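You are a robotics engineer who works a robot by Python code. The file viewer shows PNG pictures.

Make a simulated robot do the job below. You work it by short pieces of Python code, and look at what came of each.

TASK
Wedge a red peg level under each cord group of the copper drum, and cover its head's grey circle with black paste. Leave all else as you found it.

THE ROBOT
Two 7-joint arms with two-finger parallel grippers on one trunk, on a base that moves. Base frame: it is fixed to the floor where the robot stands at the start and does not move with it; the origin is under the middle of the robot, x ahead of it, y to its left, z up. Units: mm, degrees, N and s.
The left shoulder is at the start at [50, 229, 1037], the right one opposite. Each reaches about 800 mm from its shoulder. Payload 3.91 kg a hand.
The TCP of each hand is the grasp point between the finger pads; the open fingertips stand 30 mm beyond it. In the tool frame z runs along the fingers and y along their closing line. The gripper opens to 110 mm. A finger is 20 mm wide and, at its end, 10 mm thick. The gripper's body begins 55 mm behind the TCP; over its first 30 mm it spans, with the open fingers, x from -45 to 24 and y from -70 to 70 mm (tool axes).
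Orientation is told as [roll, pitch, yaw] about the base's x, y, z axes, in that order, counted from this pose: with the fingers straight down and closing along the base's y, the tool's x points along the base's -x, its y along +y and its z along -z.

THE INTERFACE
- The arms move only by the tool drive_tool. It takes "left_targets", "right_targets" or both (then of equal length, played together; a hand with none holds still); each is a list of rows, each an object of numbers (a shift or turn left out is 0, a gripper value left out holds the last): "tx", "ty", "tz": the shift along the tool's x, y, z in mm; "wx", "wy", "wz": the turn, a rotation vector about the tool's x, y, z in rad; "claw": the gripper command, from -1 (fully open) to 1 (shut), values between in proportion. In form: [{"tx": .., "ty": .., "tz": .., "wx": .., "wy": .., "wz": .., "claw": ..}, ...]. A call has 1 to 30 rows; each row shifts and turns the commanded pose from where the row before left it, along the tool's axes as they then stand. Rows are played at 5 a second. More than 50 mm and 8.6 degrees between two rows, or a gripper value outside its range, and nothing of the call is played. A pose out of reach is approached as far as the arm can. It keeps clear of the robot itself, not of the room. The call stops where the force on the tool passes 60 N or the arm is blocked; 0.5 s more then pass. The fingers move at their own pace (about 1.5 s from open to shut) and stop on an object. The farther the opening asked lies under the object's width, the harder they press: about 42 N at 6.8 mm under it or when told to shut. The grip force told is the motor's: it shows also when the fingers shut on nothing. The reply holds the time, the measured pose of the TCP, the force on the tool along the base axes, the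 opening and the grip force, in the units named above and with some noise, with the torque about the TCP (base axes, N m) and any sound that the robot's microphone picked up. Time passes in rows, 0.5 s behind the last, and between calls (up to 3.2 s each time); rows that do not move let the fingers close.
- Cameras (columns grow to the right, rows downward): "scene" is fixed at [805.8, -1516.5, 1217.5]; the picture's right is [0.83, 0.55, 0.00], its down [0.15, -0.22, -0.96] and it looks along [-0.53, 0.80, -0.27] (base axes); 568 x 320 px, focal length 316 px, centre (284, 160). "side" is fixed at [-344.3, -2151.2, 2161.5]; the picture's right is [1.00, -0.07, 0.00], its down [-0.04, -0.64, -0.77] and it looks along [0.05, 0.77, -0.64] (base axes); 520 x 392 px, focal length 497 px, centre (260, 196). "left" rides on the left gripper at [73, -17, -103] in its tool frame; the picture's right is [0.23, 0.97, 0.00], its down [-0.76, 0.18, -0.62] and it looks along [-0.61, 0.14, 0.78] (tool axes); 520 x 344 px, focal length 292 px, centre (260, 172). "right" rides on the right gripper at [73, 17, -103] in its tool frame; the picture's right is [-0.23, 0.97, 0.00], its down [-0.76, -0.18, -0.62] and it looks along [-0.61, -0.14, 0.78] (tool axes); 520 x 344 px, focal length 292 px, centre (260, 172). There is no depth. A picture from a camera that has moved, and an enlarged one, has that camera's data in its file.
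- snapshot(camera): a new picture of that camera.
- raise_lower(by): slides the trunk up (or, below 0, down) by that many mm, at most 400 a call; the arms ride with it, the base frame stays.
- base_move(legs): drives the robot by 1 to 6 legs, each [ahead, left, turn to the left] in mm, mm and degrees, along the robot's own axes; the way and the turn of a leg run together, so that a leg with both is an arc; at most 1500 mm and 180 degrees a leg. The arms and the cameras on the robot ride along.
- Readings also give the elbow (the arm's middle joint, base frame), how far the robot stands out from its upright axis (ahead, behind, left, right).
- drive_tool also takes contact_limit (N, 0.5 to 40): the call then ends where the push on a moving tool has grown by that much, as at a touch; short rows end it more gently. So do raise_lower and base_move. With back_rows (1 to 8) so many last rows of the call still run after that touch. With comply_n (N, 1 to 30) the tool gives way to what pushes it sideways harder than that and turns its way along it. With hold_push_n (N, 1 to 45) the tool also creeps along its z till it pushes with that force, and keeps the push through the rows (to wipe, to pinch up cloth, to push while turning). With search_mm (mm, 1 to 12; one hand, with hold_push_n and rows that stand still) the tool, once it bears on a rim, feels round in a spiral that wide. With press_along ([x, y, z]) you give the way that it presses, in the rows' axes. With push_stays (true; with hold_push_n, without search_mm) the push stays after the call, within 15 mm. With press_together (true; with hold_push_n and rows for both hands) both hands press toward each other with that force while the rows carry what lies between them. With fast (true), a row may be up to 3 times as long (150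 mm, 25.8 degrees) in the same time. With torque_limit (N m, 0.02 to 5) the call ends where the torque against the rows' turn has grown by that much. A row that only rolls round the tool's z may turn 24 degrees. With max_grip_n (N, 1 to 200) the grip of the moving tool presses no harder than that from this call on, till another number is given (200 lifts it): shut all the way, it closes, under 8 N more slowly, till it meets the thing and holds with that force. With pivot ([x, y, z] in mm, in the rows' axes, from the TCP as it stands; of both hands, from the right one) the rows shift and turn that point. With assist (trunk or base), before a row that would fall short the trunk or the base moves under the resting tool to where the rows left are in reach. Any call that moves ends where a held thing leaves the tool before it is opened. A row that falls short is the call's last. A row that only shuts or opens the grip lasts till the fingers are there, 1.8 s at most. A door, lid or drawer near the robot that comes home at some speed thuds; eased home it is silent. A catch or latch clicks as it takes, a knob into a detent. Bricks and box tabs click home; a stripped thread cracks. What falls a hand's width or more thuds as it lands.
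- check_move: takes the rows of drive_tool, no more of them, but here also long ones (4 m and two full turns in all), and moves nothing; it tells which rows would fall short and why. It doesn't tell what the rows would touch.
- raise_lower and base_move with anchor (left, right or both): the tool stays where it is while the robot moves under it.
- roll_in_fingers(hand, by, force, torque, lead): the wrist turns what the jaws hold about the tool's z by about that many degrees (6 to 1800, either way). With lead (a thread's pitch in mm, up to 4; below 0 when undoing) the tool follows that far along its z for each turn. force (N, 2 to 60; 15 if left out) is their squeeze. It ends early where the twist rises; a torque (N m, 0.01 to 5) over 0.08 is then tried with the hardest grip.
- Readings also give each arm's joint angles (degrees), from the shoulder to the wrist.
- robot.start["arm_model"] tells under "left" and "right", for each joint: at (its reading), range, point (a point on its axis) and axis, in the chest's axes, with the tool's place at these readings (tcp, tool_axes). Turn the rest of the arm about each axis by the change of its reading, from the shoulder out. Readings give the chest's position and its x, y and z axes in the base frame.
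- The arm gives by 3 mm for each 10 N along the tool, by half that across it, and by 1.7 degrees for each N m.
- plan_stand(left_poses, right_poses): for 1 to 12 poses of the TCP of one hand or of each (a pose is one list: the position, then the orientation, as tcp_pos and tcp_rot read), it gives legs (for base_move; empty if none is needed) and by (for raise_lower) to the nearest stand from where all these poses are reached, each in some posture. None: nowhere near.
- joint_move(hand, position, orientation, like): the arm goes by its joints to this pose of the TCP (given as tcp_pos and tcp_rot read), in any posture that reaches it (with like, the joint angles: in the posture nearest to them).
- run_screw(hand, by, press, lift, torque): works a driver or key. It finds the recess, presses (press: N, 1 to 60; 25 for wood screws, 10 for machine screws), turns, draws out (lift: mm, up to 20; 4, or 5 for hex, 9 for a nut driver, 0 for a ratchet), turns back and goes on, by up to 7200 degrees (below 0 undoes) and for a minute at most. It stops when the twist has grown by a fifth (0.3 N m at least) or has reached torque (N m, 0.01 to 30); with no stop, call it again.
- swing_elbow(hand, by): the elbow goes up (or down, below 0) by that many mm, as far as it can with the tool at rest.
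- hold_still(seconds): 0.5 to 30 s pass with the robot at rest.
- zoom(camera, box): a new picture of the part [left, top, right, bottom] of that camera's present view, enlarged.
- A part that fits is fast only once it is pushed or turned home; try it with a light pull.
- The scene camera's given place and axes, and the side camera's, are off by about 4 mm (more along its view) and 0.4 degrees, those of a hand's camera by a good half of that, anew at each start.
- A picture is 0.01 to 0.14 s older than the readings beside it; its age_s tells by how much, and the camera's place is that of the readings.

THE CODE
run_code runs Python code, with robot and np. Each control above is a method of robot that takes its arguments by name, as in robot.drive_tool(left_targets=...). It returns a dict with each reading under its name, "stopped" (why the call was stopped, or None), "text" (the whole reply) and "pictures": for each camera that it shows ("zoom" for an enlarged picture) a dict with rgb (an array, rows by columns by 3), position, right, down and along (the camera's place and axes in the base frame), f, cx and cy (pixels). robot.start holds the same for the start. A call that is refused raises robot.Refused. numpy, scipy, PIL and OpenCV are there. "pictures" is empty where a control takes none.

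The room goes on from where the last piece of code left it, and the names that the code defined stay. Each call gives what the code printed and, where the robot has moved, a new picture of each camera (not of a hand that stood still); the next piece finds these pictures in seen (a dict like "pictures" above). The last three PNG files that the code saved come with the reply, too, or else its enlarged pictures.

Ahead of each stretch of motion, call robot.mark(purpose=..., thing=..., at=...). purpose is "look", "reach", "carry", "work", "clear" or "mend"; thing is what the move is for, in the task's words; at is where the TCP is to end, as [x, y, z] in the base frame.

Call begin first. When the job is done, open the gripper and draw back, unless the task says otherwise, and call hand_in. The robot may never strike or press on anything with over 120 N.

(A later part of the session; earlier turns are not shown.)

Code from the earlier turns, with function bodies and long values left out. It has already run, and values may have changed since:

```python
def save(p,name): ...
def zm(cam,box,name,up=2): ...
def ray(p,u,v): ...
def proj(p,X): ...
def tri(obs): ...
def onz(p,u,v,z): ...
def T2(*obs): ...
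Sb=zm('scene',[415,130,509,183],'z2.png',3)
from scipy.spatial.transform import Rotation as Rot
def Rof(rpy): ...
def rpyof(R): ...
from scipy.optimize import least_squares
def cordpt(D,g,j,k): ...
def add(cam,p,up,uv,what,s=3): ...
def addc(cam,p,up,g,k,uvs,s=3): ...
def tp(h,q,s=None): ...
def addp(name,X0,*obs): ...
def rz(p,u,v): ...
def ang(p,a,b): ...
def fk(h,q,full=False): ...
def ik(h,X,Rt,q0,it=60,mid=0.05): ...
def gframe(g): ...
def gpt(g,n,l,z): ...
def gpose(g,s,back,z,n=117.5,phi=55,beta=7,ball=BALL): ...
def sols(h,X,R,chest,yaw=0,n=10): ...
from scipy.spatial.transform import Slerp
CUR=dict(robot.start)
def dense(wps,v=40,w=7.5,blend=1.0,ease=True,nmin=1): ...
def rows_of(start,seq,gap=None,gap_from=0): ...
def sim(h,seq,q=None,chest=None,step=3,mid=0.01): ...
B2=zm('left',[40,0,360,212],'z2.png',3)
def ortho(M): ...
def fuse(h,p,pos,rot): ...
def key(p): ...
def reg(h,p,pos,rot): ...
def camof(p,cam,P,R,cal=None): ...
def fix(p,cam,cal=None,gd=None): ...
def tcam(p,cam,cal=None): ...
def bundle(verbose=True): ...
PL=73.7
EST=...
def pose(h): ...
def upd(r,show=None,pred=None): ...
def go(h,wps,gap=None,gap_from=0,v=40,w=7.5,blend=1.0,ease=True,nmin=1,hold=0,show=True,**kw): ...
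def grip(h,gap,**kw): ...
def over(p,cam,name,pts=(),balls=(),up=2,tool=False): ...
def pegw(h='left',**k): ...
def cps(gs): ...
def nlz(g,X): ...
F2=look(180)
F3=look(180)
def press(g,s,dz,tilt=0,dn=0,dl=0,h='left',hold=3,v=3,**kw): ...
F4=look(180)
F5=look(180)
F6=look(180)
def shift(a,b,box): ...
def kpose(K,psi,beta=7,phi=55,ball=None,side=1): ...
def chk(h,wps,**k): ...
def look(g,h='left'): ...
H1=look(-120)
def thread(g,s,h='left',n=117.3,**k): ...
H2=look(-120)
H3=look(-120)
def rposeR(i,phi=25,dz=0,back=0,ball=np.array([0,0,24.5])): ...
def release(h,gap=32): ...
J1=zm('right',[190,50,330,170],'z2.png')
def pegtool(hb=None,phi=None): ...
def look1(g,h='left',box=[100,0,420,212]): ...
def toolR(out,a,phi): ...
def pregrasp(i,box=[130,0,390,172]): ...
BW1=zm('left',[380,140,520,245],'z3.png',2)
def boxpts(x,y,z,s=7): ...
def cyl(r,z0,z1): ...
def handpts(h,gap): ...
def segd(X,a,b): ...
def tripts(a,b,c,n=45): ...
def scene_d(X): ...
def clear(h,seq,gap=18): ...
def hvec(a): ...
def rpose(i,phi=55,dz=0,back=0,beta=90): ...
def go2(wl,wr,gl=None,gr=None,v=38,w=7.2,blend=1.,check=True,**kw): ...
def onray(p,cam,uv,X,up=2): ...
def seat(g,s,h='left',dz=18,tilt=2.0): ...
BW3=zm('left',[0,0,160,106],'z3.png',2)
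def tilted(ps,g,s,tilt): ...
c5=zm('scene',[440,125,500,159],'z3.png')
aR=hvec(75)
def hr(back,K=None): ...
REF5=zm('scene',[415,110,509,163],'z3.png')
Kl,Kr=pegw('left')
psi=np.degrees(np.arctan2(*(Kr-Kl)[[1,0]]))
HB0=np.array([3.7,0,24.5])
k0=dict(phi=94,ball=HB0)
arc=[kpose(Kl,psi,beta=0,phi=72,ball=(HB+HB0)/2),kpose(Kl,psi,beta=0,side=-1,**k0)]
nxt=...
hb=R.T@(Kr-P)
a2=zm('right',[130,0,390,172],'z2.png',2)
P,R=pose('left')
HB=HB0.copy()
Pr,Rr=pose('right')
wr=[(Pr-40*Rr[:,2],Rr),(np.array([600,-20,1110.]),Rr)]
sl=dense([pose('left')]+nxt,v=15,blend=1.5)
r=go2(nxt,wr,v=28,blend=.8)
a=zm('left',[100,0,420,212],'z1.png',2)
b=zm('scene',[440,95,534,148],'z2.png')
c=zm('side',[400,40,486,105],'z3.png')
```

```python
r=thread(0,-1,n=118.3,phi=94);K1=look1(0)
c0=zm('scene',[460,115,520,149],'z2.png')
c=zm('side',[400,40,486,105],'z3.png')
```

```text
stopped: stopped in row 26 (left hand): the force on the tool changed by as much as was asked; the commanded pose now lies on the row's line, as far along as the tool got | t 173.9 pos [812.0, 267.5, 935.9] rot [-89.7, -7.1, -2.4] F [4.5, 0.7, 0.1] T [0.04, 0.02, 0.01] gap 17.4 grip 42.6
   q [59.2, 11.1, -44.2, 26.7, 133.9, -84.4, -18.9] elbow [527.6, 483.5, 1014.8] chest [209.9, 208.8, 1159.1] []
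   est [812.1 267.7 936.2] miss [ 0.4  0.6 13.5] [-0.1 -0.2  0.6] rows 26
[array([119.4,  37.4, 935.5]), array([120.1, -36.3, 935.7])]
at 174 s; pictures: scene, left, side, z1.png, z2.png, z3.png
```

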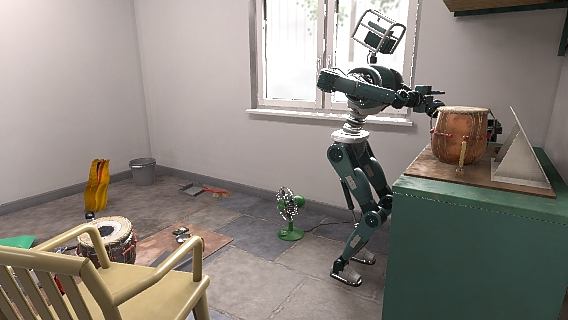

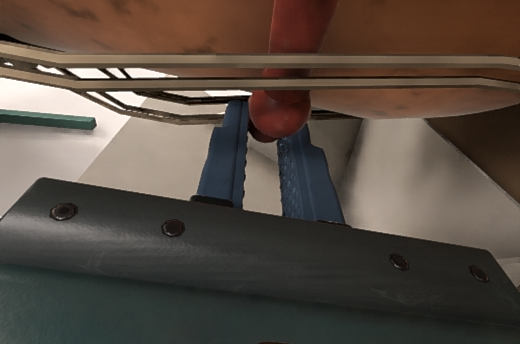

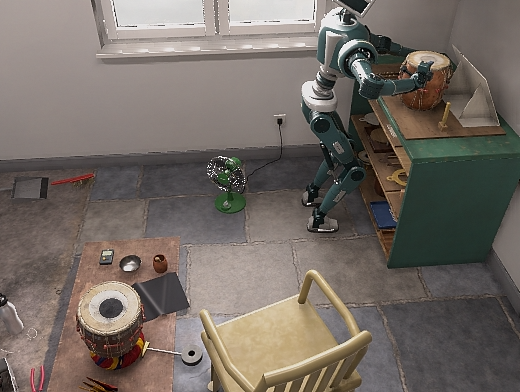

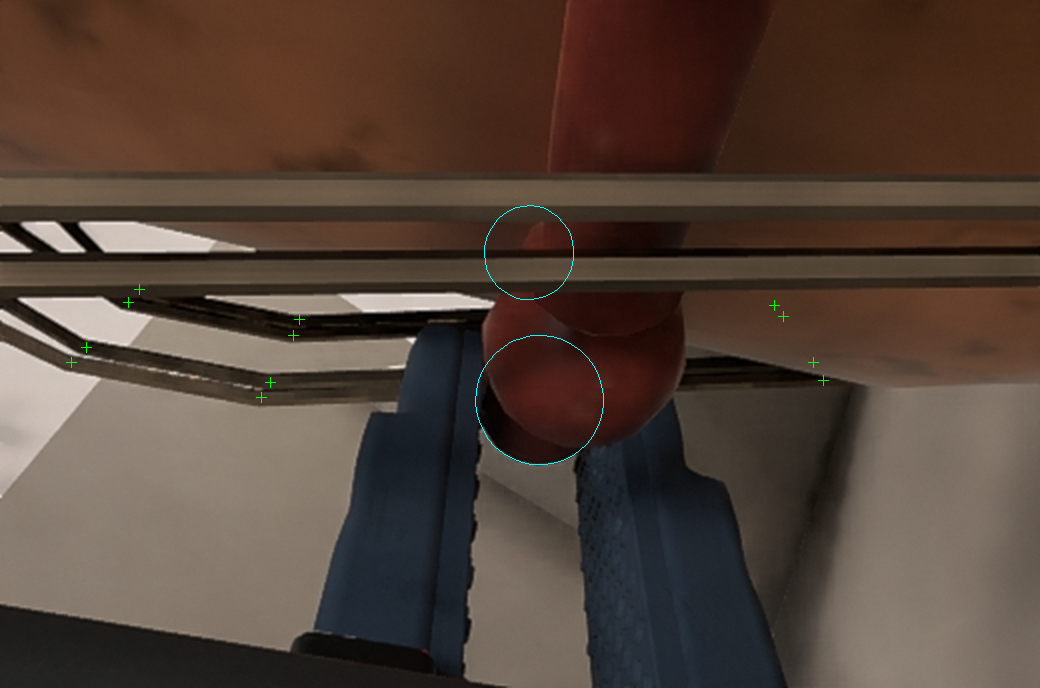

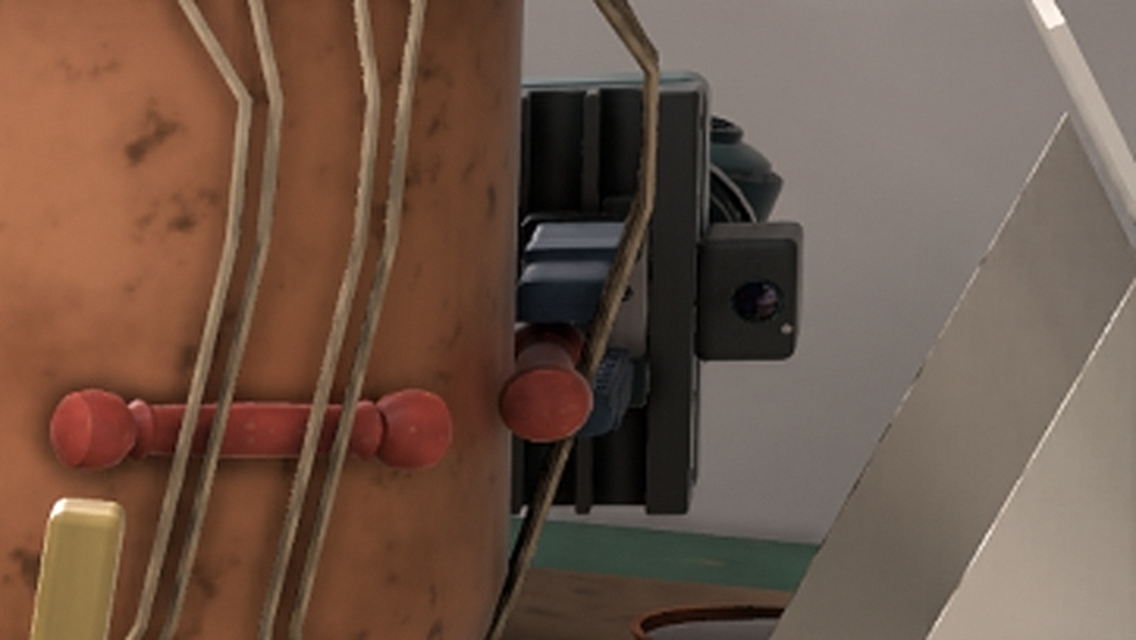

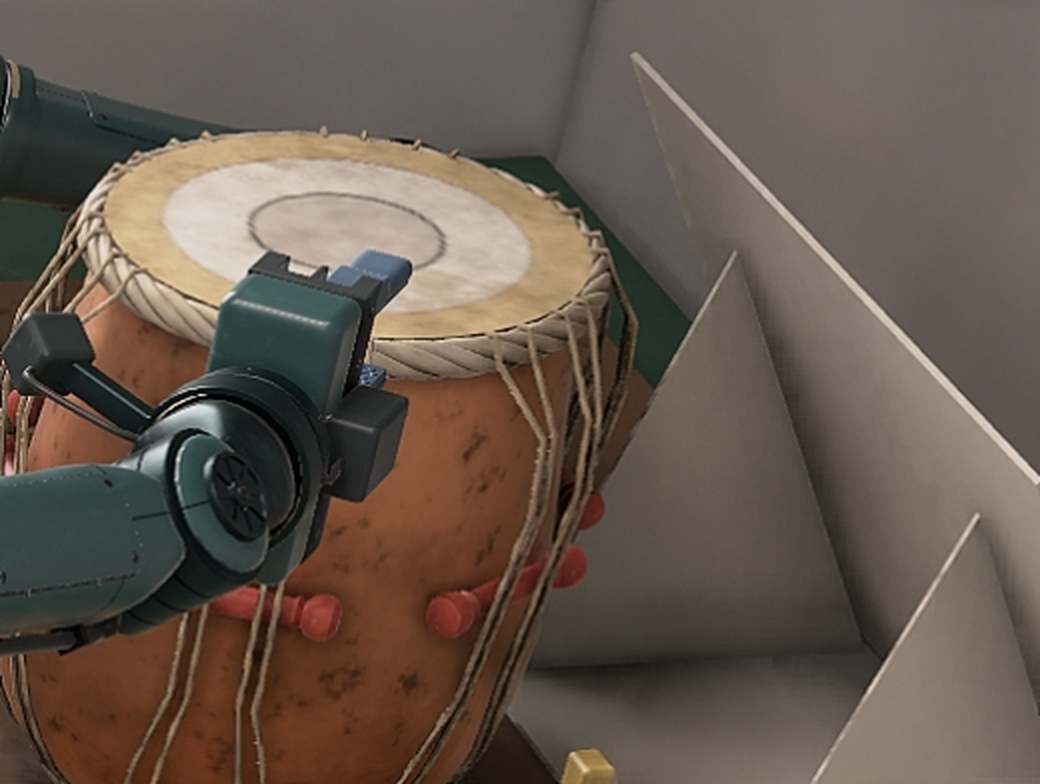

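```python
r=press(0,-1,-19,3.2,dn=1.0,v=4,hold=2)
c1=zm('scene',[460,115,520,149],'z1.png')
if 14<r['left_mean force'][2]:
    r=press(0,-1,15.5,-2.8,v=6,hold=2)
c2=zm('scene',[460,115,520,149],'z2.png')
print(shift(c0,c1,(252,180,294,224)),shift(c0,c2,(252,180,294,224)))
```

```text
stopped: None | t 175.1 pos [811.7, 267.5, 931.5] rot [-88.7, -7.2, -2.9] F [2.2, 2.0, 17.4] T [-0.85, 0.04, -0.01] gap 17.4 grip 41.4
   q [60.7, 9.6, -44.6, 22.5, 133.0, -86.1, -20.5] elbow [532.2, 474.5, 1024.0] chest [207.2, 208.8, 1157.6] []
   est [812.5 267.3 932.2] miss [-0.6 -0.3 11.6] [-2.2 -0.2 -0.4] rows 6
['left_mean force: [1.58, 2.4, 18.13]'] [array([119.6,  37. , 931.1]), array([119.8, -36.7, 930.1])]
stopped: None | t 176.2 pos [811.5, 267.2, 932.0] rot [-88.9, -7.1, -2.9] F [2.6, 0.9, -1.0] T [-0.01, -0.02, -0.07] gap 17.2 grip 41.8
   q [59.7, 10.3, -43.9, 25.0, 132.8, -85.3, -19.4] elbow [530.9, 480.4, 1016.5] chest [210.1, 209.3, 1157.0] []
   est [811.7 267.1 933.1] miss [ -0.8  -0.2 -11.6] [ 2.5  0.2 -0. ] rows 5
['left_mean force: [2.67, 1.29, -0.32]'] [array([118.8,  36.9, 932.2]), array([119. , -36.8, 931.4])]
[-0.01  2.96] [-0.59  4.65]
at 176 s; pictures: scene, side, z1.png, z2.png
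```

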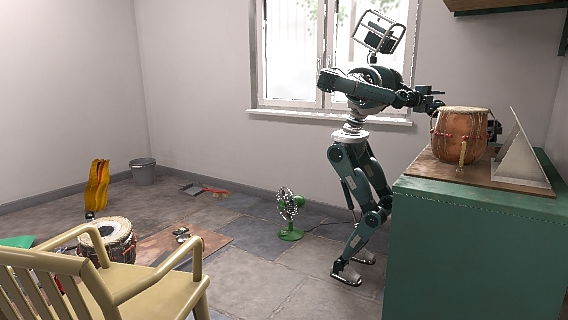

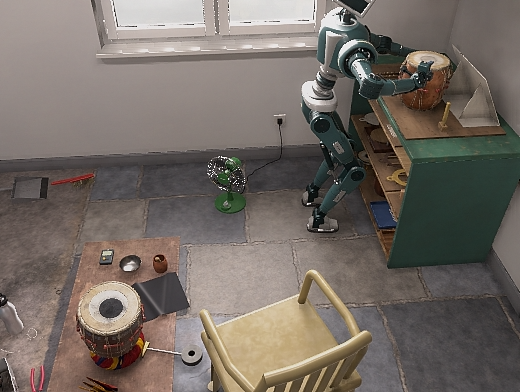

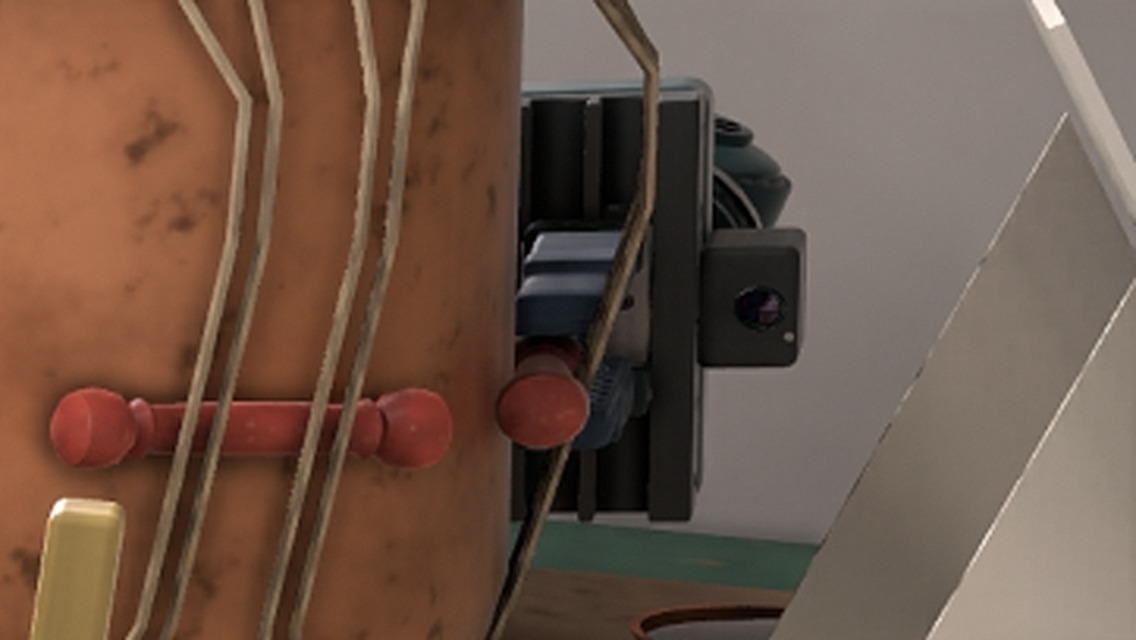

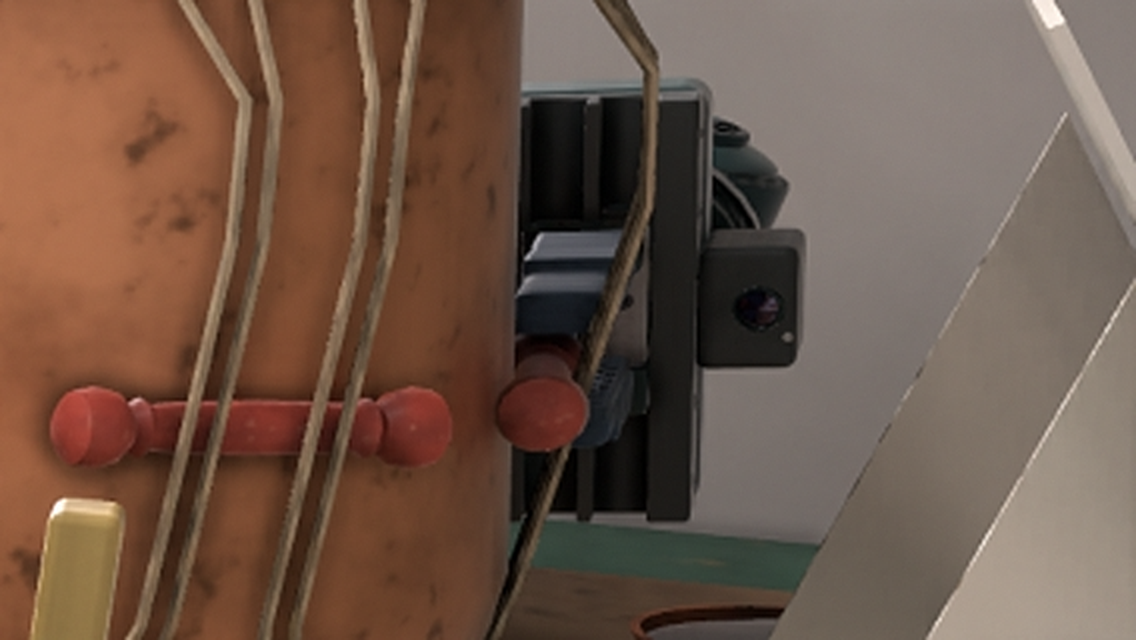

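```python
n5=zm('scene',[440,125,500,159],'z1.png');nR=zm('scene',[415,110,509,163],'z2.png')
def redc(p,box):
    x0,y0,x1,y1=box;A=np.asarray(p['rgb']).astype(float)[y0:y1,x0:x1]
    s=(A[...,1]-A[...,2])/(A[...,0]-A[...,2]+8);w=np.clip((.2-s)/.1,0,1)*((A[...,0]-A[...,1])/(A[...,0]+5)>.3)
    yy,xx=np.mgrid[y0:y1,x0:x1];return np.array([(w*xx).sum()/w.sum()+.5,(w*yy).sum()/w.sum()+.5]),w.sum()
def knobz(p,g,l,cam='scene'):
    f=fix(p,cam);X=gpt(g,118.4,l,933);u,v=proj(f,X);s=f['f']/((X-f['position'])@f['along'])
    c,w=redc(p,(int(u-6*s),int(v-14*s),int(u+6*s),int(v+14*s)));o,d=ray(f,*c)
    t=((X-o)[:2]@d[:2])/(d[:2]@d[:2]);return round(float((o+t*d)[2]),1)
for n,p in [('t152',c5),('t158',REF5),('t174',c0),('t175',c1),('t176',c2),('now',n5),('now',nR)]: print('peg5',n,knobz(p,-60,-37),knobz(p,-60,0),knobz(p,-60,37))
for n,p in [('touch',H2[1]),('t50',H3[1]),('t158',REF5),('now',nR)]: print('peg2',n,knobz(p,-120,0),knobz(p,-120,37))
for n,p in [('touch',F2[1]),('7N',F3[1]),('17N',F4[1]),('1N',F5[1]),('-3N',F6[1]),('t41',H1[1]),('t158',REF5),('now',nR)]: print('peg1',n,knobz(p,180,39))
```

```text
peg5 t152 932.8 933.1 933.8
peg5 t158 933.6 933.2 934.1
peg5 t174 934.0 934.0 934.4
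peg5 t175 934.4 934.4 934.7
peg5 t176 934.7 934.4 935.0
peg5 now 934.5 934.6 935.0
peg5 now 934.7 934.5 934.8
peg2 touch 935.3 936.3
peg2 t50 933.1 934.0
peg2 t158 934.8 935.3
peg2 now 934.8 935.4
peg1 touch 935.2
peg1 7N 935.3
peg1 17N 934.9
peg1 1N 934.5
peg1 -3N 934.4
peg1 t41 934.6
peg1 t158 935.4
peg1 now 935.4
at 176 s; pictures: z1.png, z2.png
```

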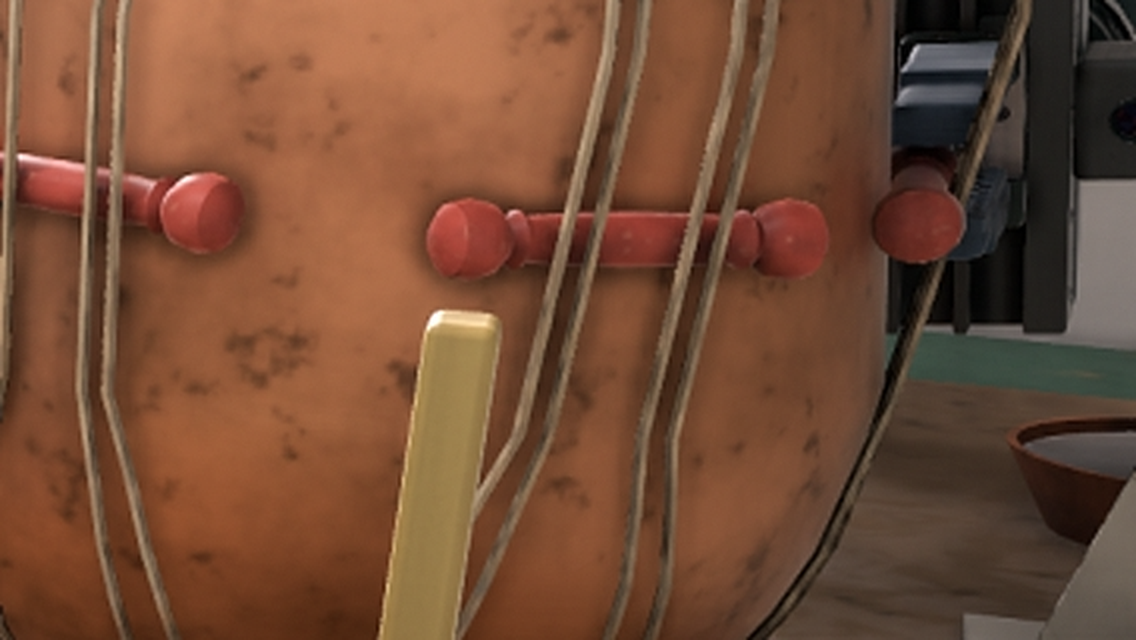

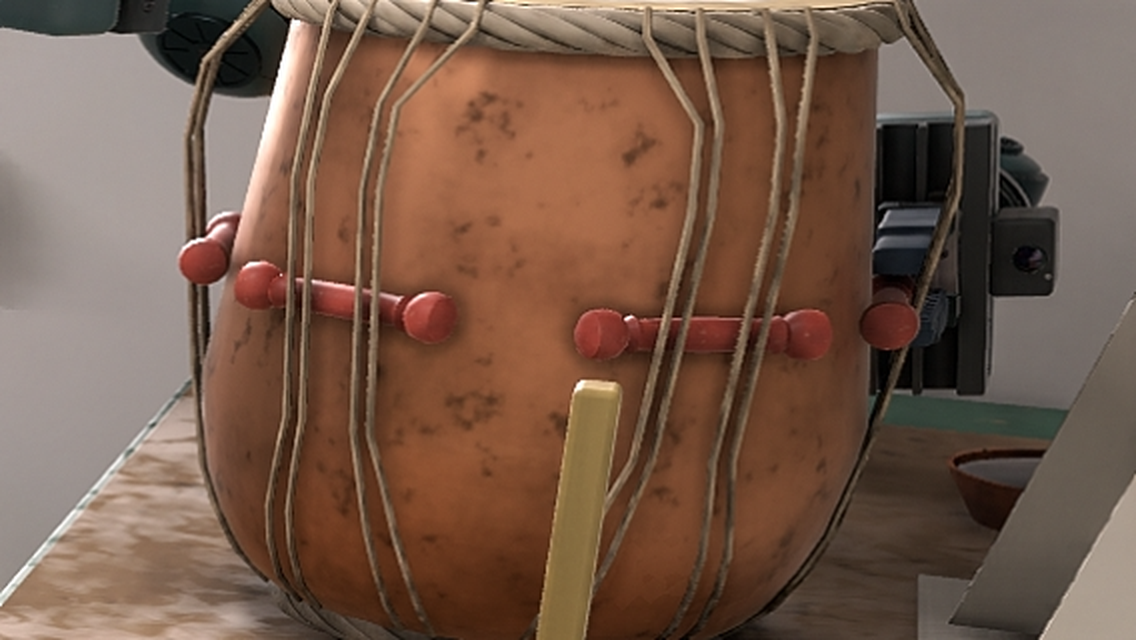

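```python
r=press(0,-1,2.0,-.3,dn=.5,hold=3)
c3=zm('scene',[460,115,520,149],'z1.png');print(shift(c2,c3,(252,180,294,224)))
DONE=[180,-120,120,60,-60,0]
obs=[(fix(B2,'left'),3,[(1088,928),(1215,833),(1329,915),(1205,1011)]),(fix(BW1,'left'),2,[(337,495),(470,368),(700,291),(990,253),(650,607),(900,585),(420,577)]),(fix(BW3,'left'),2,[(100,506),(300,469),(480,371),(617,237),(695,88)]),(fix(Sb,'scene'),3,[(1428,330)])]
def rres(x,obs): return [np.linalg.norm((lambda o,d:o+d*(x[2]-o[2])/d[2])(*ray(f,u/up,v/up))[:2]-x[:2])-x[3] for f,up,L in obs for u,v in L]
so=least_squares(rres,[887,515,817,51],args=(obs[:3],));print('rim',so.x,np.round(so.fun,1));BOWL=so.x
ob=[(fix(BW1,'left'),2,[(650,576),(900,546),(420,545),(530,570)])]
so=least_squares(lambda x:rres([BOWL[0],BOWL[1],x[0],BOWL[3]-1.5-.35*(BOWL[2]-x[0])],ob),[812]);print('paste z',so.x,so.fun)
fj=fix(J1,'right')
print('handle top',[onz(fj,u/2,v/2,940).tolist() for u,v in [(392,503),(459,489),(470,527),(404,541)]])
print('block top',[onz(fj,u/2,v/2,823).tolist() for u,v in [(356,299),(518,262),(537,331),(380,367),(394,319),(494,293),(497,311)]])
fb=fix(Sb,'scene')
def ony(p,u,v,y):
    o,d=ray(p,u,v);return (o+d*(y-o[1])/d[1]).round(1)
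print('block front',[ony(fb,u/3,v/3,-77).tolist() for u,v in [(731,866),(865,882),(748,740),(880,757),(798,747),(831,751)]])
print('blade',[ony(fb,u/3,v/3,-67).tolist() for u,v in [(812,690),(837,692),(808,735),(832,738)]],'handle',[ony(fb,u/3,v/3,-62).tolist() for u,v in [(797,655),(868,660),(858,235),(931,238)]])
```

```text
stopped: None | t 177.1 pos [813.0, 267.8, 934.8] rot [-89.1, -6.9, -3.0] F [-2.4, 1.4, 0.2] T [0.12, 0.01, -0.05] gap 17.2 grip 41.4
   q [60.2, 9.8, -43.9, 23.6, 132.8, -86.0, -19.6] elbow [534.1, 478.3, 1019.2] chest [209.6, 209.3, 1157.1] []
   est [812.6 267.4 934.9] miss [0.4 0.3 0.1] [ 0.1  0.2 -0.2] rows 4
['left_mean force: [-1.95, 1.59, -0.15]'] [array([119.6,  37.2, 934.1]), array([119.6, -36.5, 933.6])]
[0.81 0.87]
rim [889.48 514.65 815.26  51.22] [ 0.3  0.4 -0.  -1.2 -0.3  0.1  0.2  0.4  0.   0.8 -0.2  0.4  0.3 -0.4 -0.5 -0.4]
paste z [811.39] [ 0.33 -0.77  0.42  0.29]
handle top [[722.9, -62.8, 940.0], [722.8, -44.5, 940.0], [734.9, -44.5, 940.0], [735.2, -62.9, 940.0]]
block top [[715.3, -79.8, 823.0], [715.0, -26.7, 823.0], [739.3, -26.1, 823.0], [740.0, -79.0, 823.0], [724.7, -69.9, 823.0], [723.4, -36.5, 823.0], [729.6, -37.0, 823.0]]
block front [[716.3, -77.0, 790.6], [743.5, -77.0, 791.7], [716.0, -77.0, 821.1], [742.6, -77.0, 821.5], [726.2, -77.0, 821.1], [732.8, -77.0, 821.3]]
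blade [[726.7, -67.0, 832.2], [731.7, -67.0, 832.6], [727.2, -67.0, 821.5], [732.1, -67.0, 821.6]] handle [[722.3, -62.0, 838.7], [736.6, -62.0, 839.8], [721.9, -62.0, 937.6], [736.3, -62.0, 938.6]]
at 177 s; pictures: scene, side, z1.png
```

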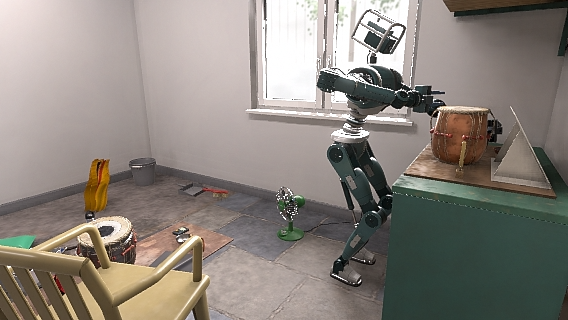

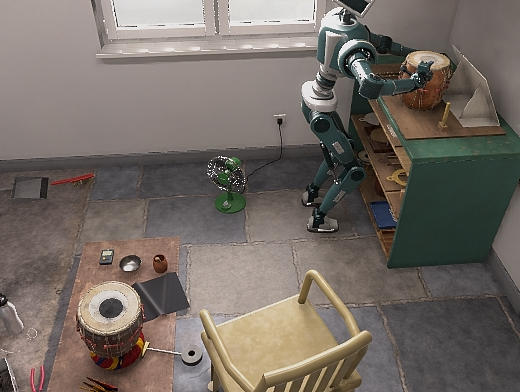

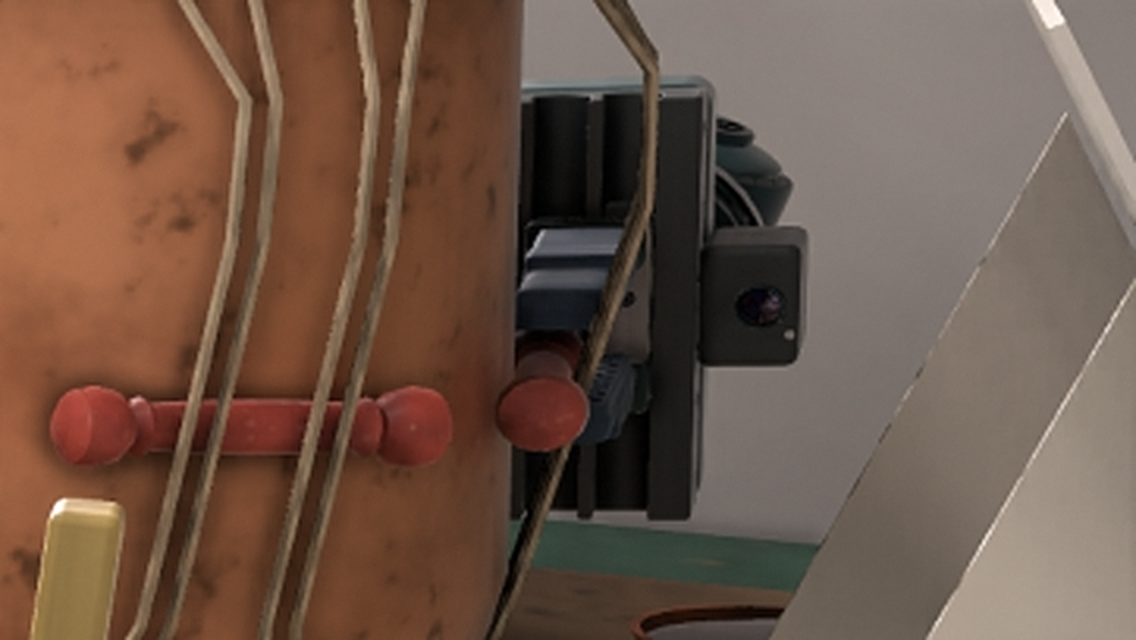

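```python
r=release('left');P,R=pose('left')
SP=np.array([729,-53.6,0]);RS=Rof([0,0,1.1])
Rm=Slerp([0,1],Rot.from_matrix([R,RS]))(.4).as_matrix()
w1=[(P-55*R[:,2],R),(np.array([806,345,1080.]),Rm),(np.array([760,270,1130.]),RS)]
s1=dense([pose('left')]+w1,v=15,blend=1.5);clear('left',s1[1:],60)
q=sim('left',dense([pose('left')]+w1),step=5)
d=np.array([-2,-180,0.]);ch=np.array(CUR['chest position'])+d
def tip_pose(T,R,L=132): return np.array(T,float)-L*R[:,2],R
RB_=Rot.from_rotvec(np.radians(22)*np.array([np.sin(.35),-np.cos(.35),0])).as_matrix()@RS
w2=[(w1[-1][0]+d,RS),(SP+[5,10,1090],RS),(SP+[0,0,925],RS),(SP+[0,0,1210],RS),tip_pose([760,380,1085],RB_),tip_pose([870,505,900],RB_),tip_pose([889,514,803],RB_),tip_pose([870,505,900],RB_),tip_pose([760,380,1085],RB_),tip_pose([689,204,1060],RS)]
s2=dense(w2);sim('left',s2,q=q,chest=ch,step=4);SPAT=False;clear('left',s2,45);SPAT=True
print(chk('left',w1))
```

```text
stopped: None | t 177.8 pos [812.9, 267.0, 936.2] rot [-89.3, -7.2, -2.9] F [-1.1, 0.2, -0.3] T [0.01, -0.01, 0.03] gap 32.4 grip 0.1
   q [60.2, 9.9, -43.7, 23.9, 132.8, -85.9, -19.7] elbow [531.9, 476.5, 1018.4] chest [209.8, 209.2, 1157.1] []
clear left 22 {('finger', 'shell'): (14.5, 0), ('finger', 'cord'): (27.0, 2), ('finger', 'peg'): (20.5, 4), ('body', 'card'): (20.2, 7)}
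0 [814. 286. 939.] [ 60.  12. -40.  26. 129. -87. -18.] err 0.0 marg 24 elbow [ 531.  489. 1015.] wrist [823. 476. 944.]
5 [ 807.  339. 1056.] [ 69.  27. -42.  58. 108. -87.  19.] err 0.0 marg 28 elbow [ 527.  568. 1069.] wrist [ 808.  502. 1154.]
10 [ 779.  302. 1109.] [ 89.  21. -62.  65.  94. -99.  44.] err 0.0 marg 16 elbow [ 554.  536. 1163.] wrist [ 777.  374. 1284.]
14 [ 760.  270. 1130.] [ 101.   10.  -76.   58.   91. -109.   51.] err 0.0 marg 6 elbow [ 561.  473. 1222.] wrist [ 760.  270. 1320.]
0 [ 754.   68. 1123.] [ 101.    7.  -78.   58.   92. -108.   53.] err 0.0 marg 7 elbow [ 561.  279. 1222.] wrist [ 754.   68. 1313.]
4 [ 733.  -43. 1049.] [ 96.  -7. -82.  51.  90. -99.  59.] err 0.0 marg 16 elbow [ 561.  199. 1191.] wrist [ 733.  -43. 1239.]
8 [729. -53. 965.] [ 87.  -8. -85.  52.  84. -93.  61.] err 0.0 marg 15 elbow [ 562.  196. 1144.] wrist [ 729.  -53. 1155.]
12 [ 729.  -54. 1111.] [ 102.  -12.  -78.   42.   91. -105.   57.] err 0.0 marg 10 elbow [ 550.  175. 1223.] wrist [ 729.  -54. 1301.]
16 [ 727.    5. 1208.] [ 111.   -5.  -75.   45.   94. -113.   54.] err 0.0 marg 2 elbow [ 542.  212. 1274.] wrist [ 717.    2. 1398.]
20 [ 721.  161. 1209.] [ 113.   25.  -80.   77.   95. -110.   55.] err 0.0 marg 5 elbow [ 524.  369. 1272.] wrist [ 686.  148. 1395.]
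24 [ 716.  316. 1206.] [ 115.   48.  -83.   90.   89. -106.   41.] err 0.0 marg 9 elbow [ 458.  476. 1253.] wrist [ 657.  294. 1385.]
28 [ 762.  419. 1125.] [104.  57. -84.  84.  80. -93.  26.] err 0.0 marg 22 elbow [ 435.  509. 1205.] wrist [ 696.  394. 1301.]
32 [ 825.  486. 1003.] [ 88.  53. -82.  63.  75. -76.  12.] err 0.0 marg 39 elbow [ 460.  494. 1154.] wrist [ 758.  462. 1179.]
36 [826. 487. 998.] [ 85.  52. -77.  63.  72. -77.  11.] err 0.0 marg 38 elbow [ 462.  492. 1142.] wrist [ 759.  463. 1174.]
40 [ 765.  421. 1121.] [ 96.  57. -72.  83.  74. -97.  24.] err 0.0 marg 18 elbow [ 443.  506. 1182.] wrist [ 698.  397. 1297.]
44 [ 708.  322. 1201.] [ 108.   48.  -73.   89.   87. -112.   40.] err 0.0 marg 3 elbow [ 466.  477. 1231.] wrist [ 659.  304. 1383.]
48 [ 689.  204. 1192.] [ 111.   33.  -80.   81.  105. -114.   54.] err 0.0 marg 1 elbow [ 510.  410. 1257.] wrist [ 689.  204. 1382.]
clear left 49 {}
check: every row is in reach
True
at 178 s; pictures: scene, left, side
```

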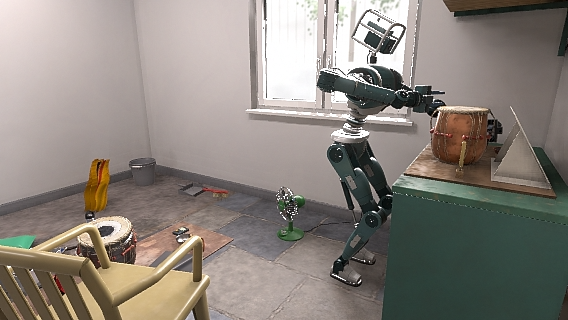

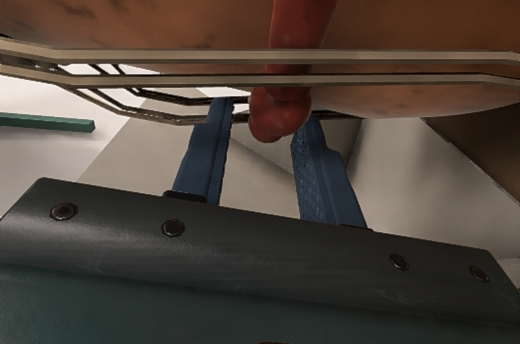

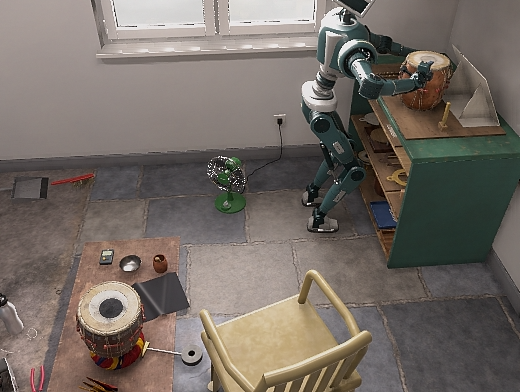

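```python
robot.mark(purpose='reach',thing='spatula for the black paste',at=[729,-54,925])
r=go('left',w1,gap=50,gap_from=3,v=36,w=7.2,blend=.6)
assert not r['stopped']
HD2=zm('left',[100,0,420,212],'z3.png',2)
r=upd(robot.base_move(legs=[[-3,-180,0]]),'left');assert not r['stopped']
w2=[(SP+[4,5,1085],RS),(SP+[0,0,990],RS)]
clear('left',dense([pose('left')]+w2,v=15,blend=2),50)
if chk('left',w2+[(SP+[0,0,925],RS)]):
    r=go('left',w2,v=34,blend=.8)
    hp=[SP+[sx*6.2,sy*9.2,940] for sx in(-1,1) for sy in(-1,1)]
    SA=zm('left',[170,0,430,172],'z1.png',2);over(SA,'left','z1.png',pts=hp)
    SB=zm('scene',[415,125,509,178],'z2.png')
```

```text
stopped: None | t 181.5 pos [757.9, 271.0, 1129.1] rot [0.1, 0.3, 1.4] F [-0.3, 0.4, -0.6] T [0.01, -0.01, -0.02] gap 50.4 grip 0.0
   q [102.8, 10.4, -79.7, 58.1, 94.6, -107.4, 50.9] elbow [557.8, 477.5, 1229.2] chest [208.0, 209.9, 1156.7] []
   est [ 758.9  270.  1129. ] miss [-1.1 -0.  -1. ] [0.  0.2 0.3] rows 16
stopped: None | t 183.6 pos [755.9, 89.7, 1128.1] rot [0.0, 0.3, 1.3] F [0.2, -0.6, -1.0] T [0.01, 0.0, -0.02] gap 50.4 grip 0.1
   q [102.8, 10.4, -79.6, 58.2, 94.6, -107.4, 50.9] elbow [559.0, 292.2, 1227.1] chest [206.4, 28.6, 1156.8] []
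clear left 18 {('finger', 'spat'): (26.3, 17)}
check: every row is in reach
stopped: None | t 185.7 pos [729.8, -53.4, 991.8] rot [-0.1, 0.2, 1.3] F [-0.7, 0.3, -0.6] T [0.02, 0.0, 0.0] gap 50.4 grip 0.1
   q [90.3, -7.9, -85.1, 51.6, 87.5, -94.1, 60.7] elbow [560.1, 194.8, 1164.9] chest [206.5, 29.1, 1157.2] []
   est [729.6 -53.7 991.4] miss [ 0.6 -0.1  1.4] [-0.1  0.3  0.1] rows 9
at 186 s; pictures: scene, right, left, side, z3.png, z1.png, z2.png
```

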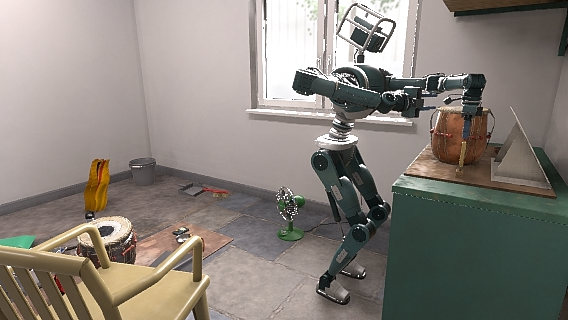

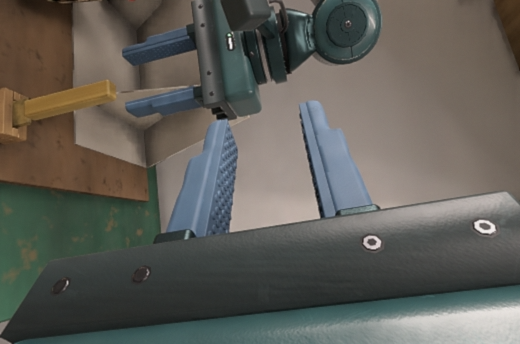

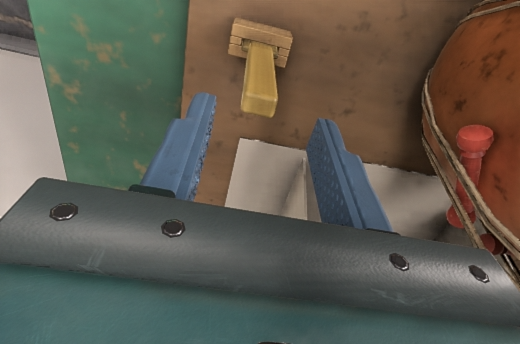

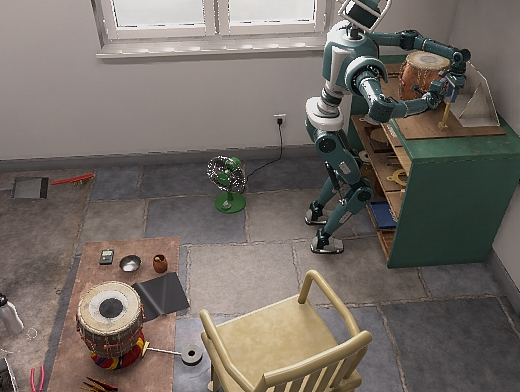

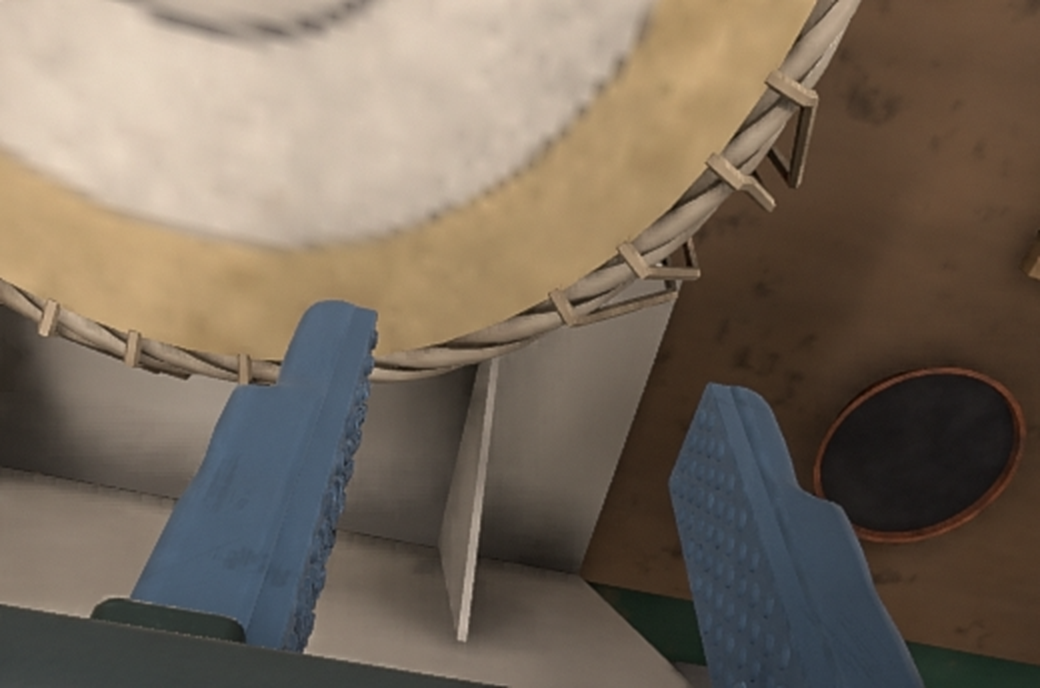

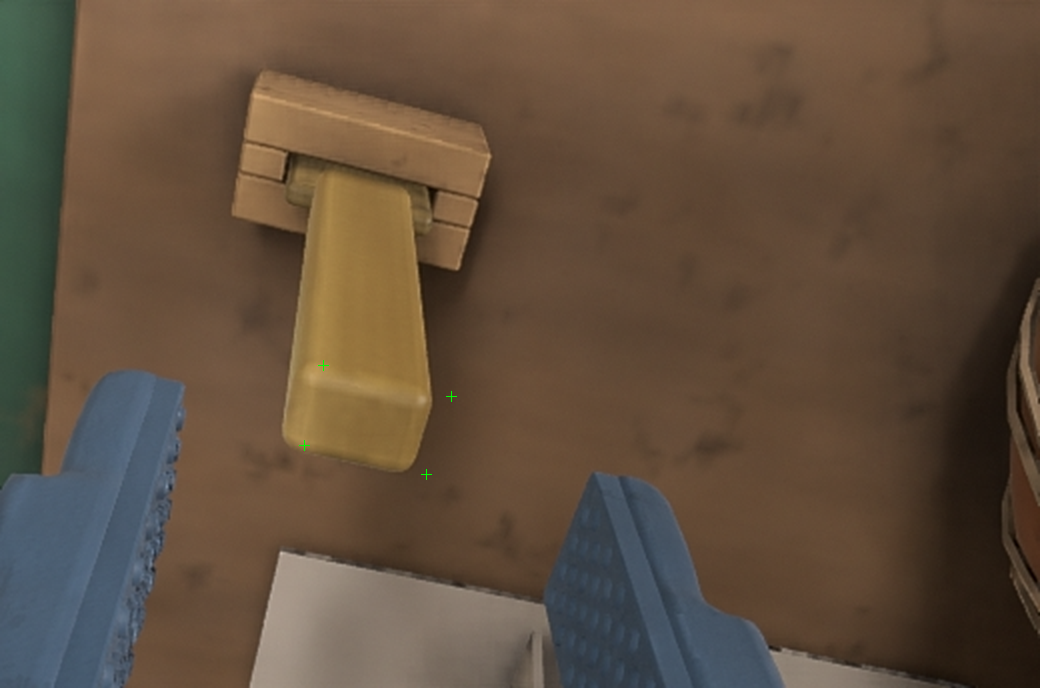

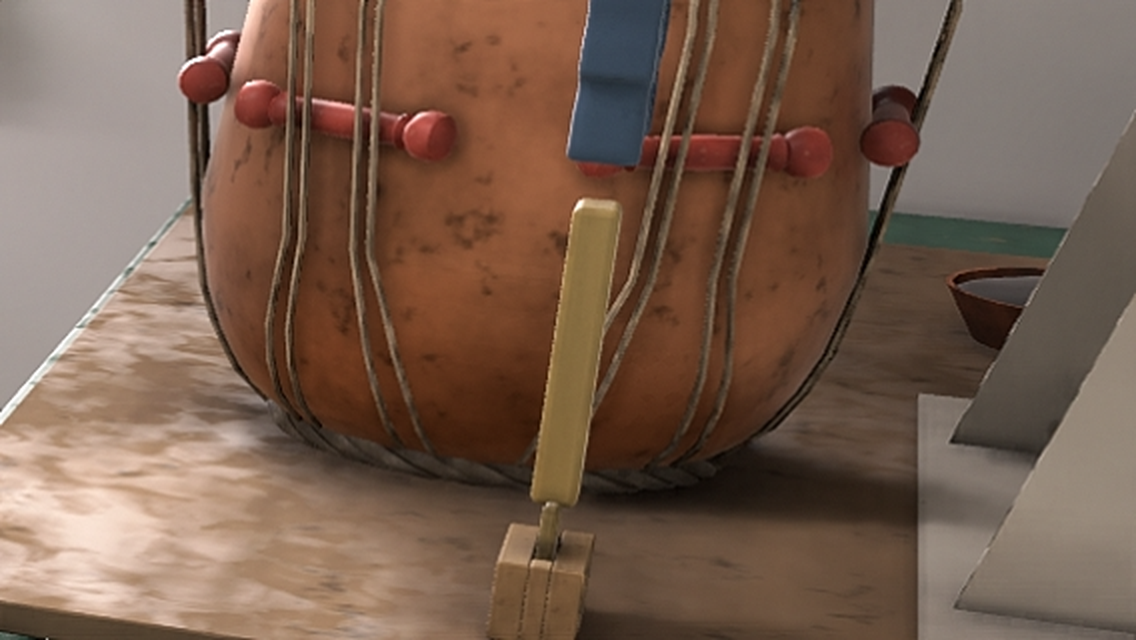

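```python
f=fix(SA,'left');HT=onz(f,357/2,418/2,940);blk=np.array([onz(f,u/2,v/2,821.5) for u,v in [(252,98),(491,155),(459,270),(232,215)]]);print(HT,blk,blk.mean(0))
print('slot',[onz(f,u/2,v/2,821.5).tolist() for u,v in [(290,153),(284,182),(438,190),(431,219)]])
SP=np.array([HT[0],HT[1]+.3,0])
r=go('left',[(SP+[0,0,925],RS)],v=25,nmin=4)
SC=zm('left',[130,0,390,172],'z1.png',2)
r=grip('left',0);GR=pose('left')
SD=zm('left',[130,0,390,172],'z2.png',2)
SE=zm('scene',[415,125,509,178],'z3.png')
```

```text
[729.2 -56.5 940. ] [[717.8 -82.9 821.5]
 [716.  -30.2 821.5]
 [741.5 -29.6 821.5]
 [742.4 -82.7 821.5]] [729.43 -56.35 821.5 ]
slot [[726.5, -72.8, 821.5], [732.6, -72.8, 821.5], [725.8, -39.3, 821.5], [732.2, -39.1, 821.5]]
stopped: None | t 187.0 pos [729.9, -56.0, 923.8] rot [0.2, -0.1, 1.3] F [0.1, 1.0, -0.7] T [0.01, -0.02, 0.0] gap 50.4 grip 0.2
   q [84.7, -8.8, -89.9, 50.3, 85.2, -87.4, 60.5] elbow [559.6, 191.8, 1127.9] chest [206.5, 27.7, 1155.1] []
   est [729.6 -56.2 924.3] miss [ 0.4  0.  -0.7] [ 0.2 -0.1  0.2] rows 5
stopped: None | t 188.0 pos [729.9, -56.1, 924.0] rot [0.1, -0.2, 0.8] F [-1.3, 0.1, 0.4] T [-0.01, -0.02, 0.02] gap 18.7 grip 42.0
   q [84.7, -8.8, -89.8, 50.4, 85.2, -87.4, 60.0] elbow [559.6, 191.8, 1127.9] chest [206.5, 27.7, 1155.1] []
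at 188 s; pictures: scene, left, side, z1.png, z2.png, z3.png
```

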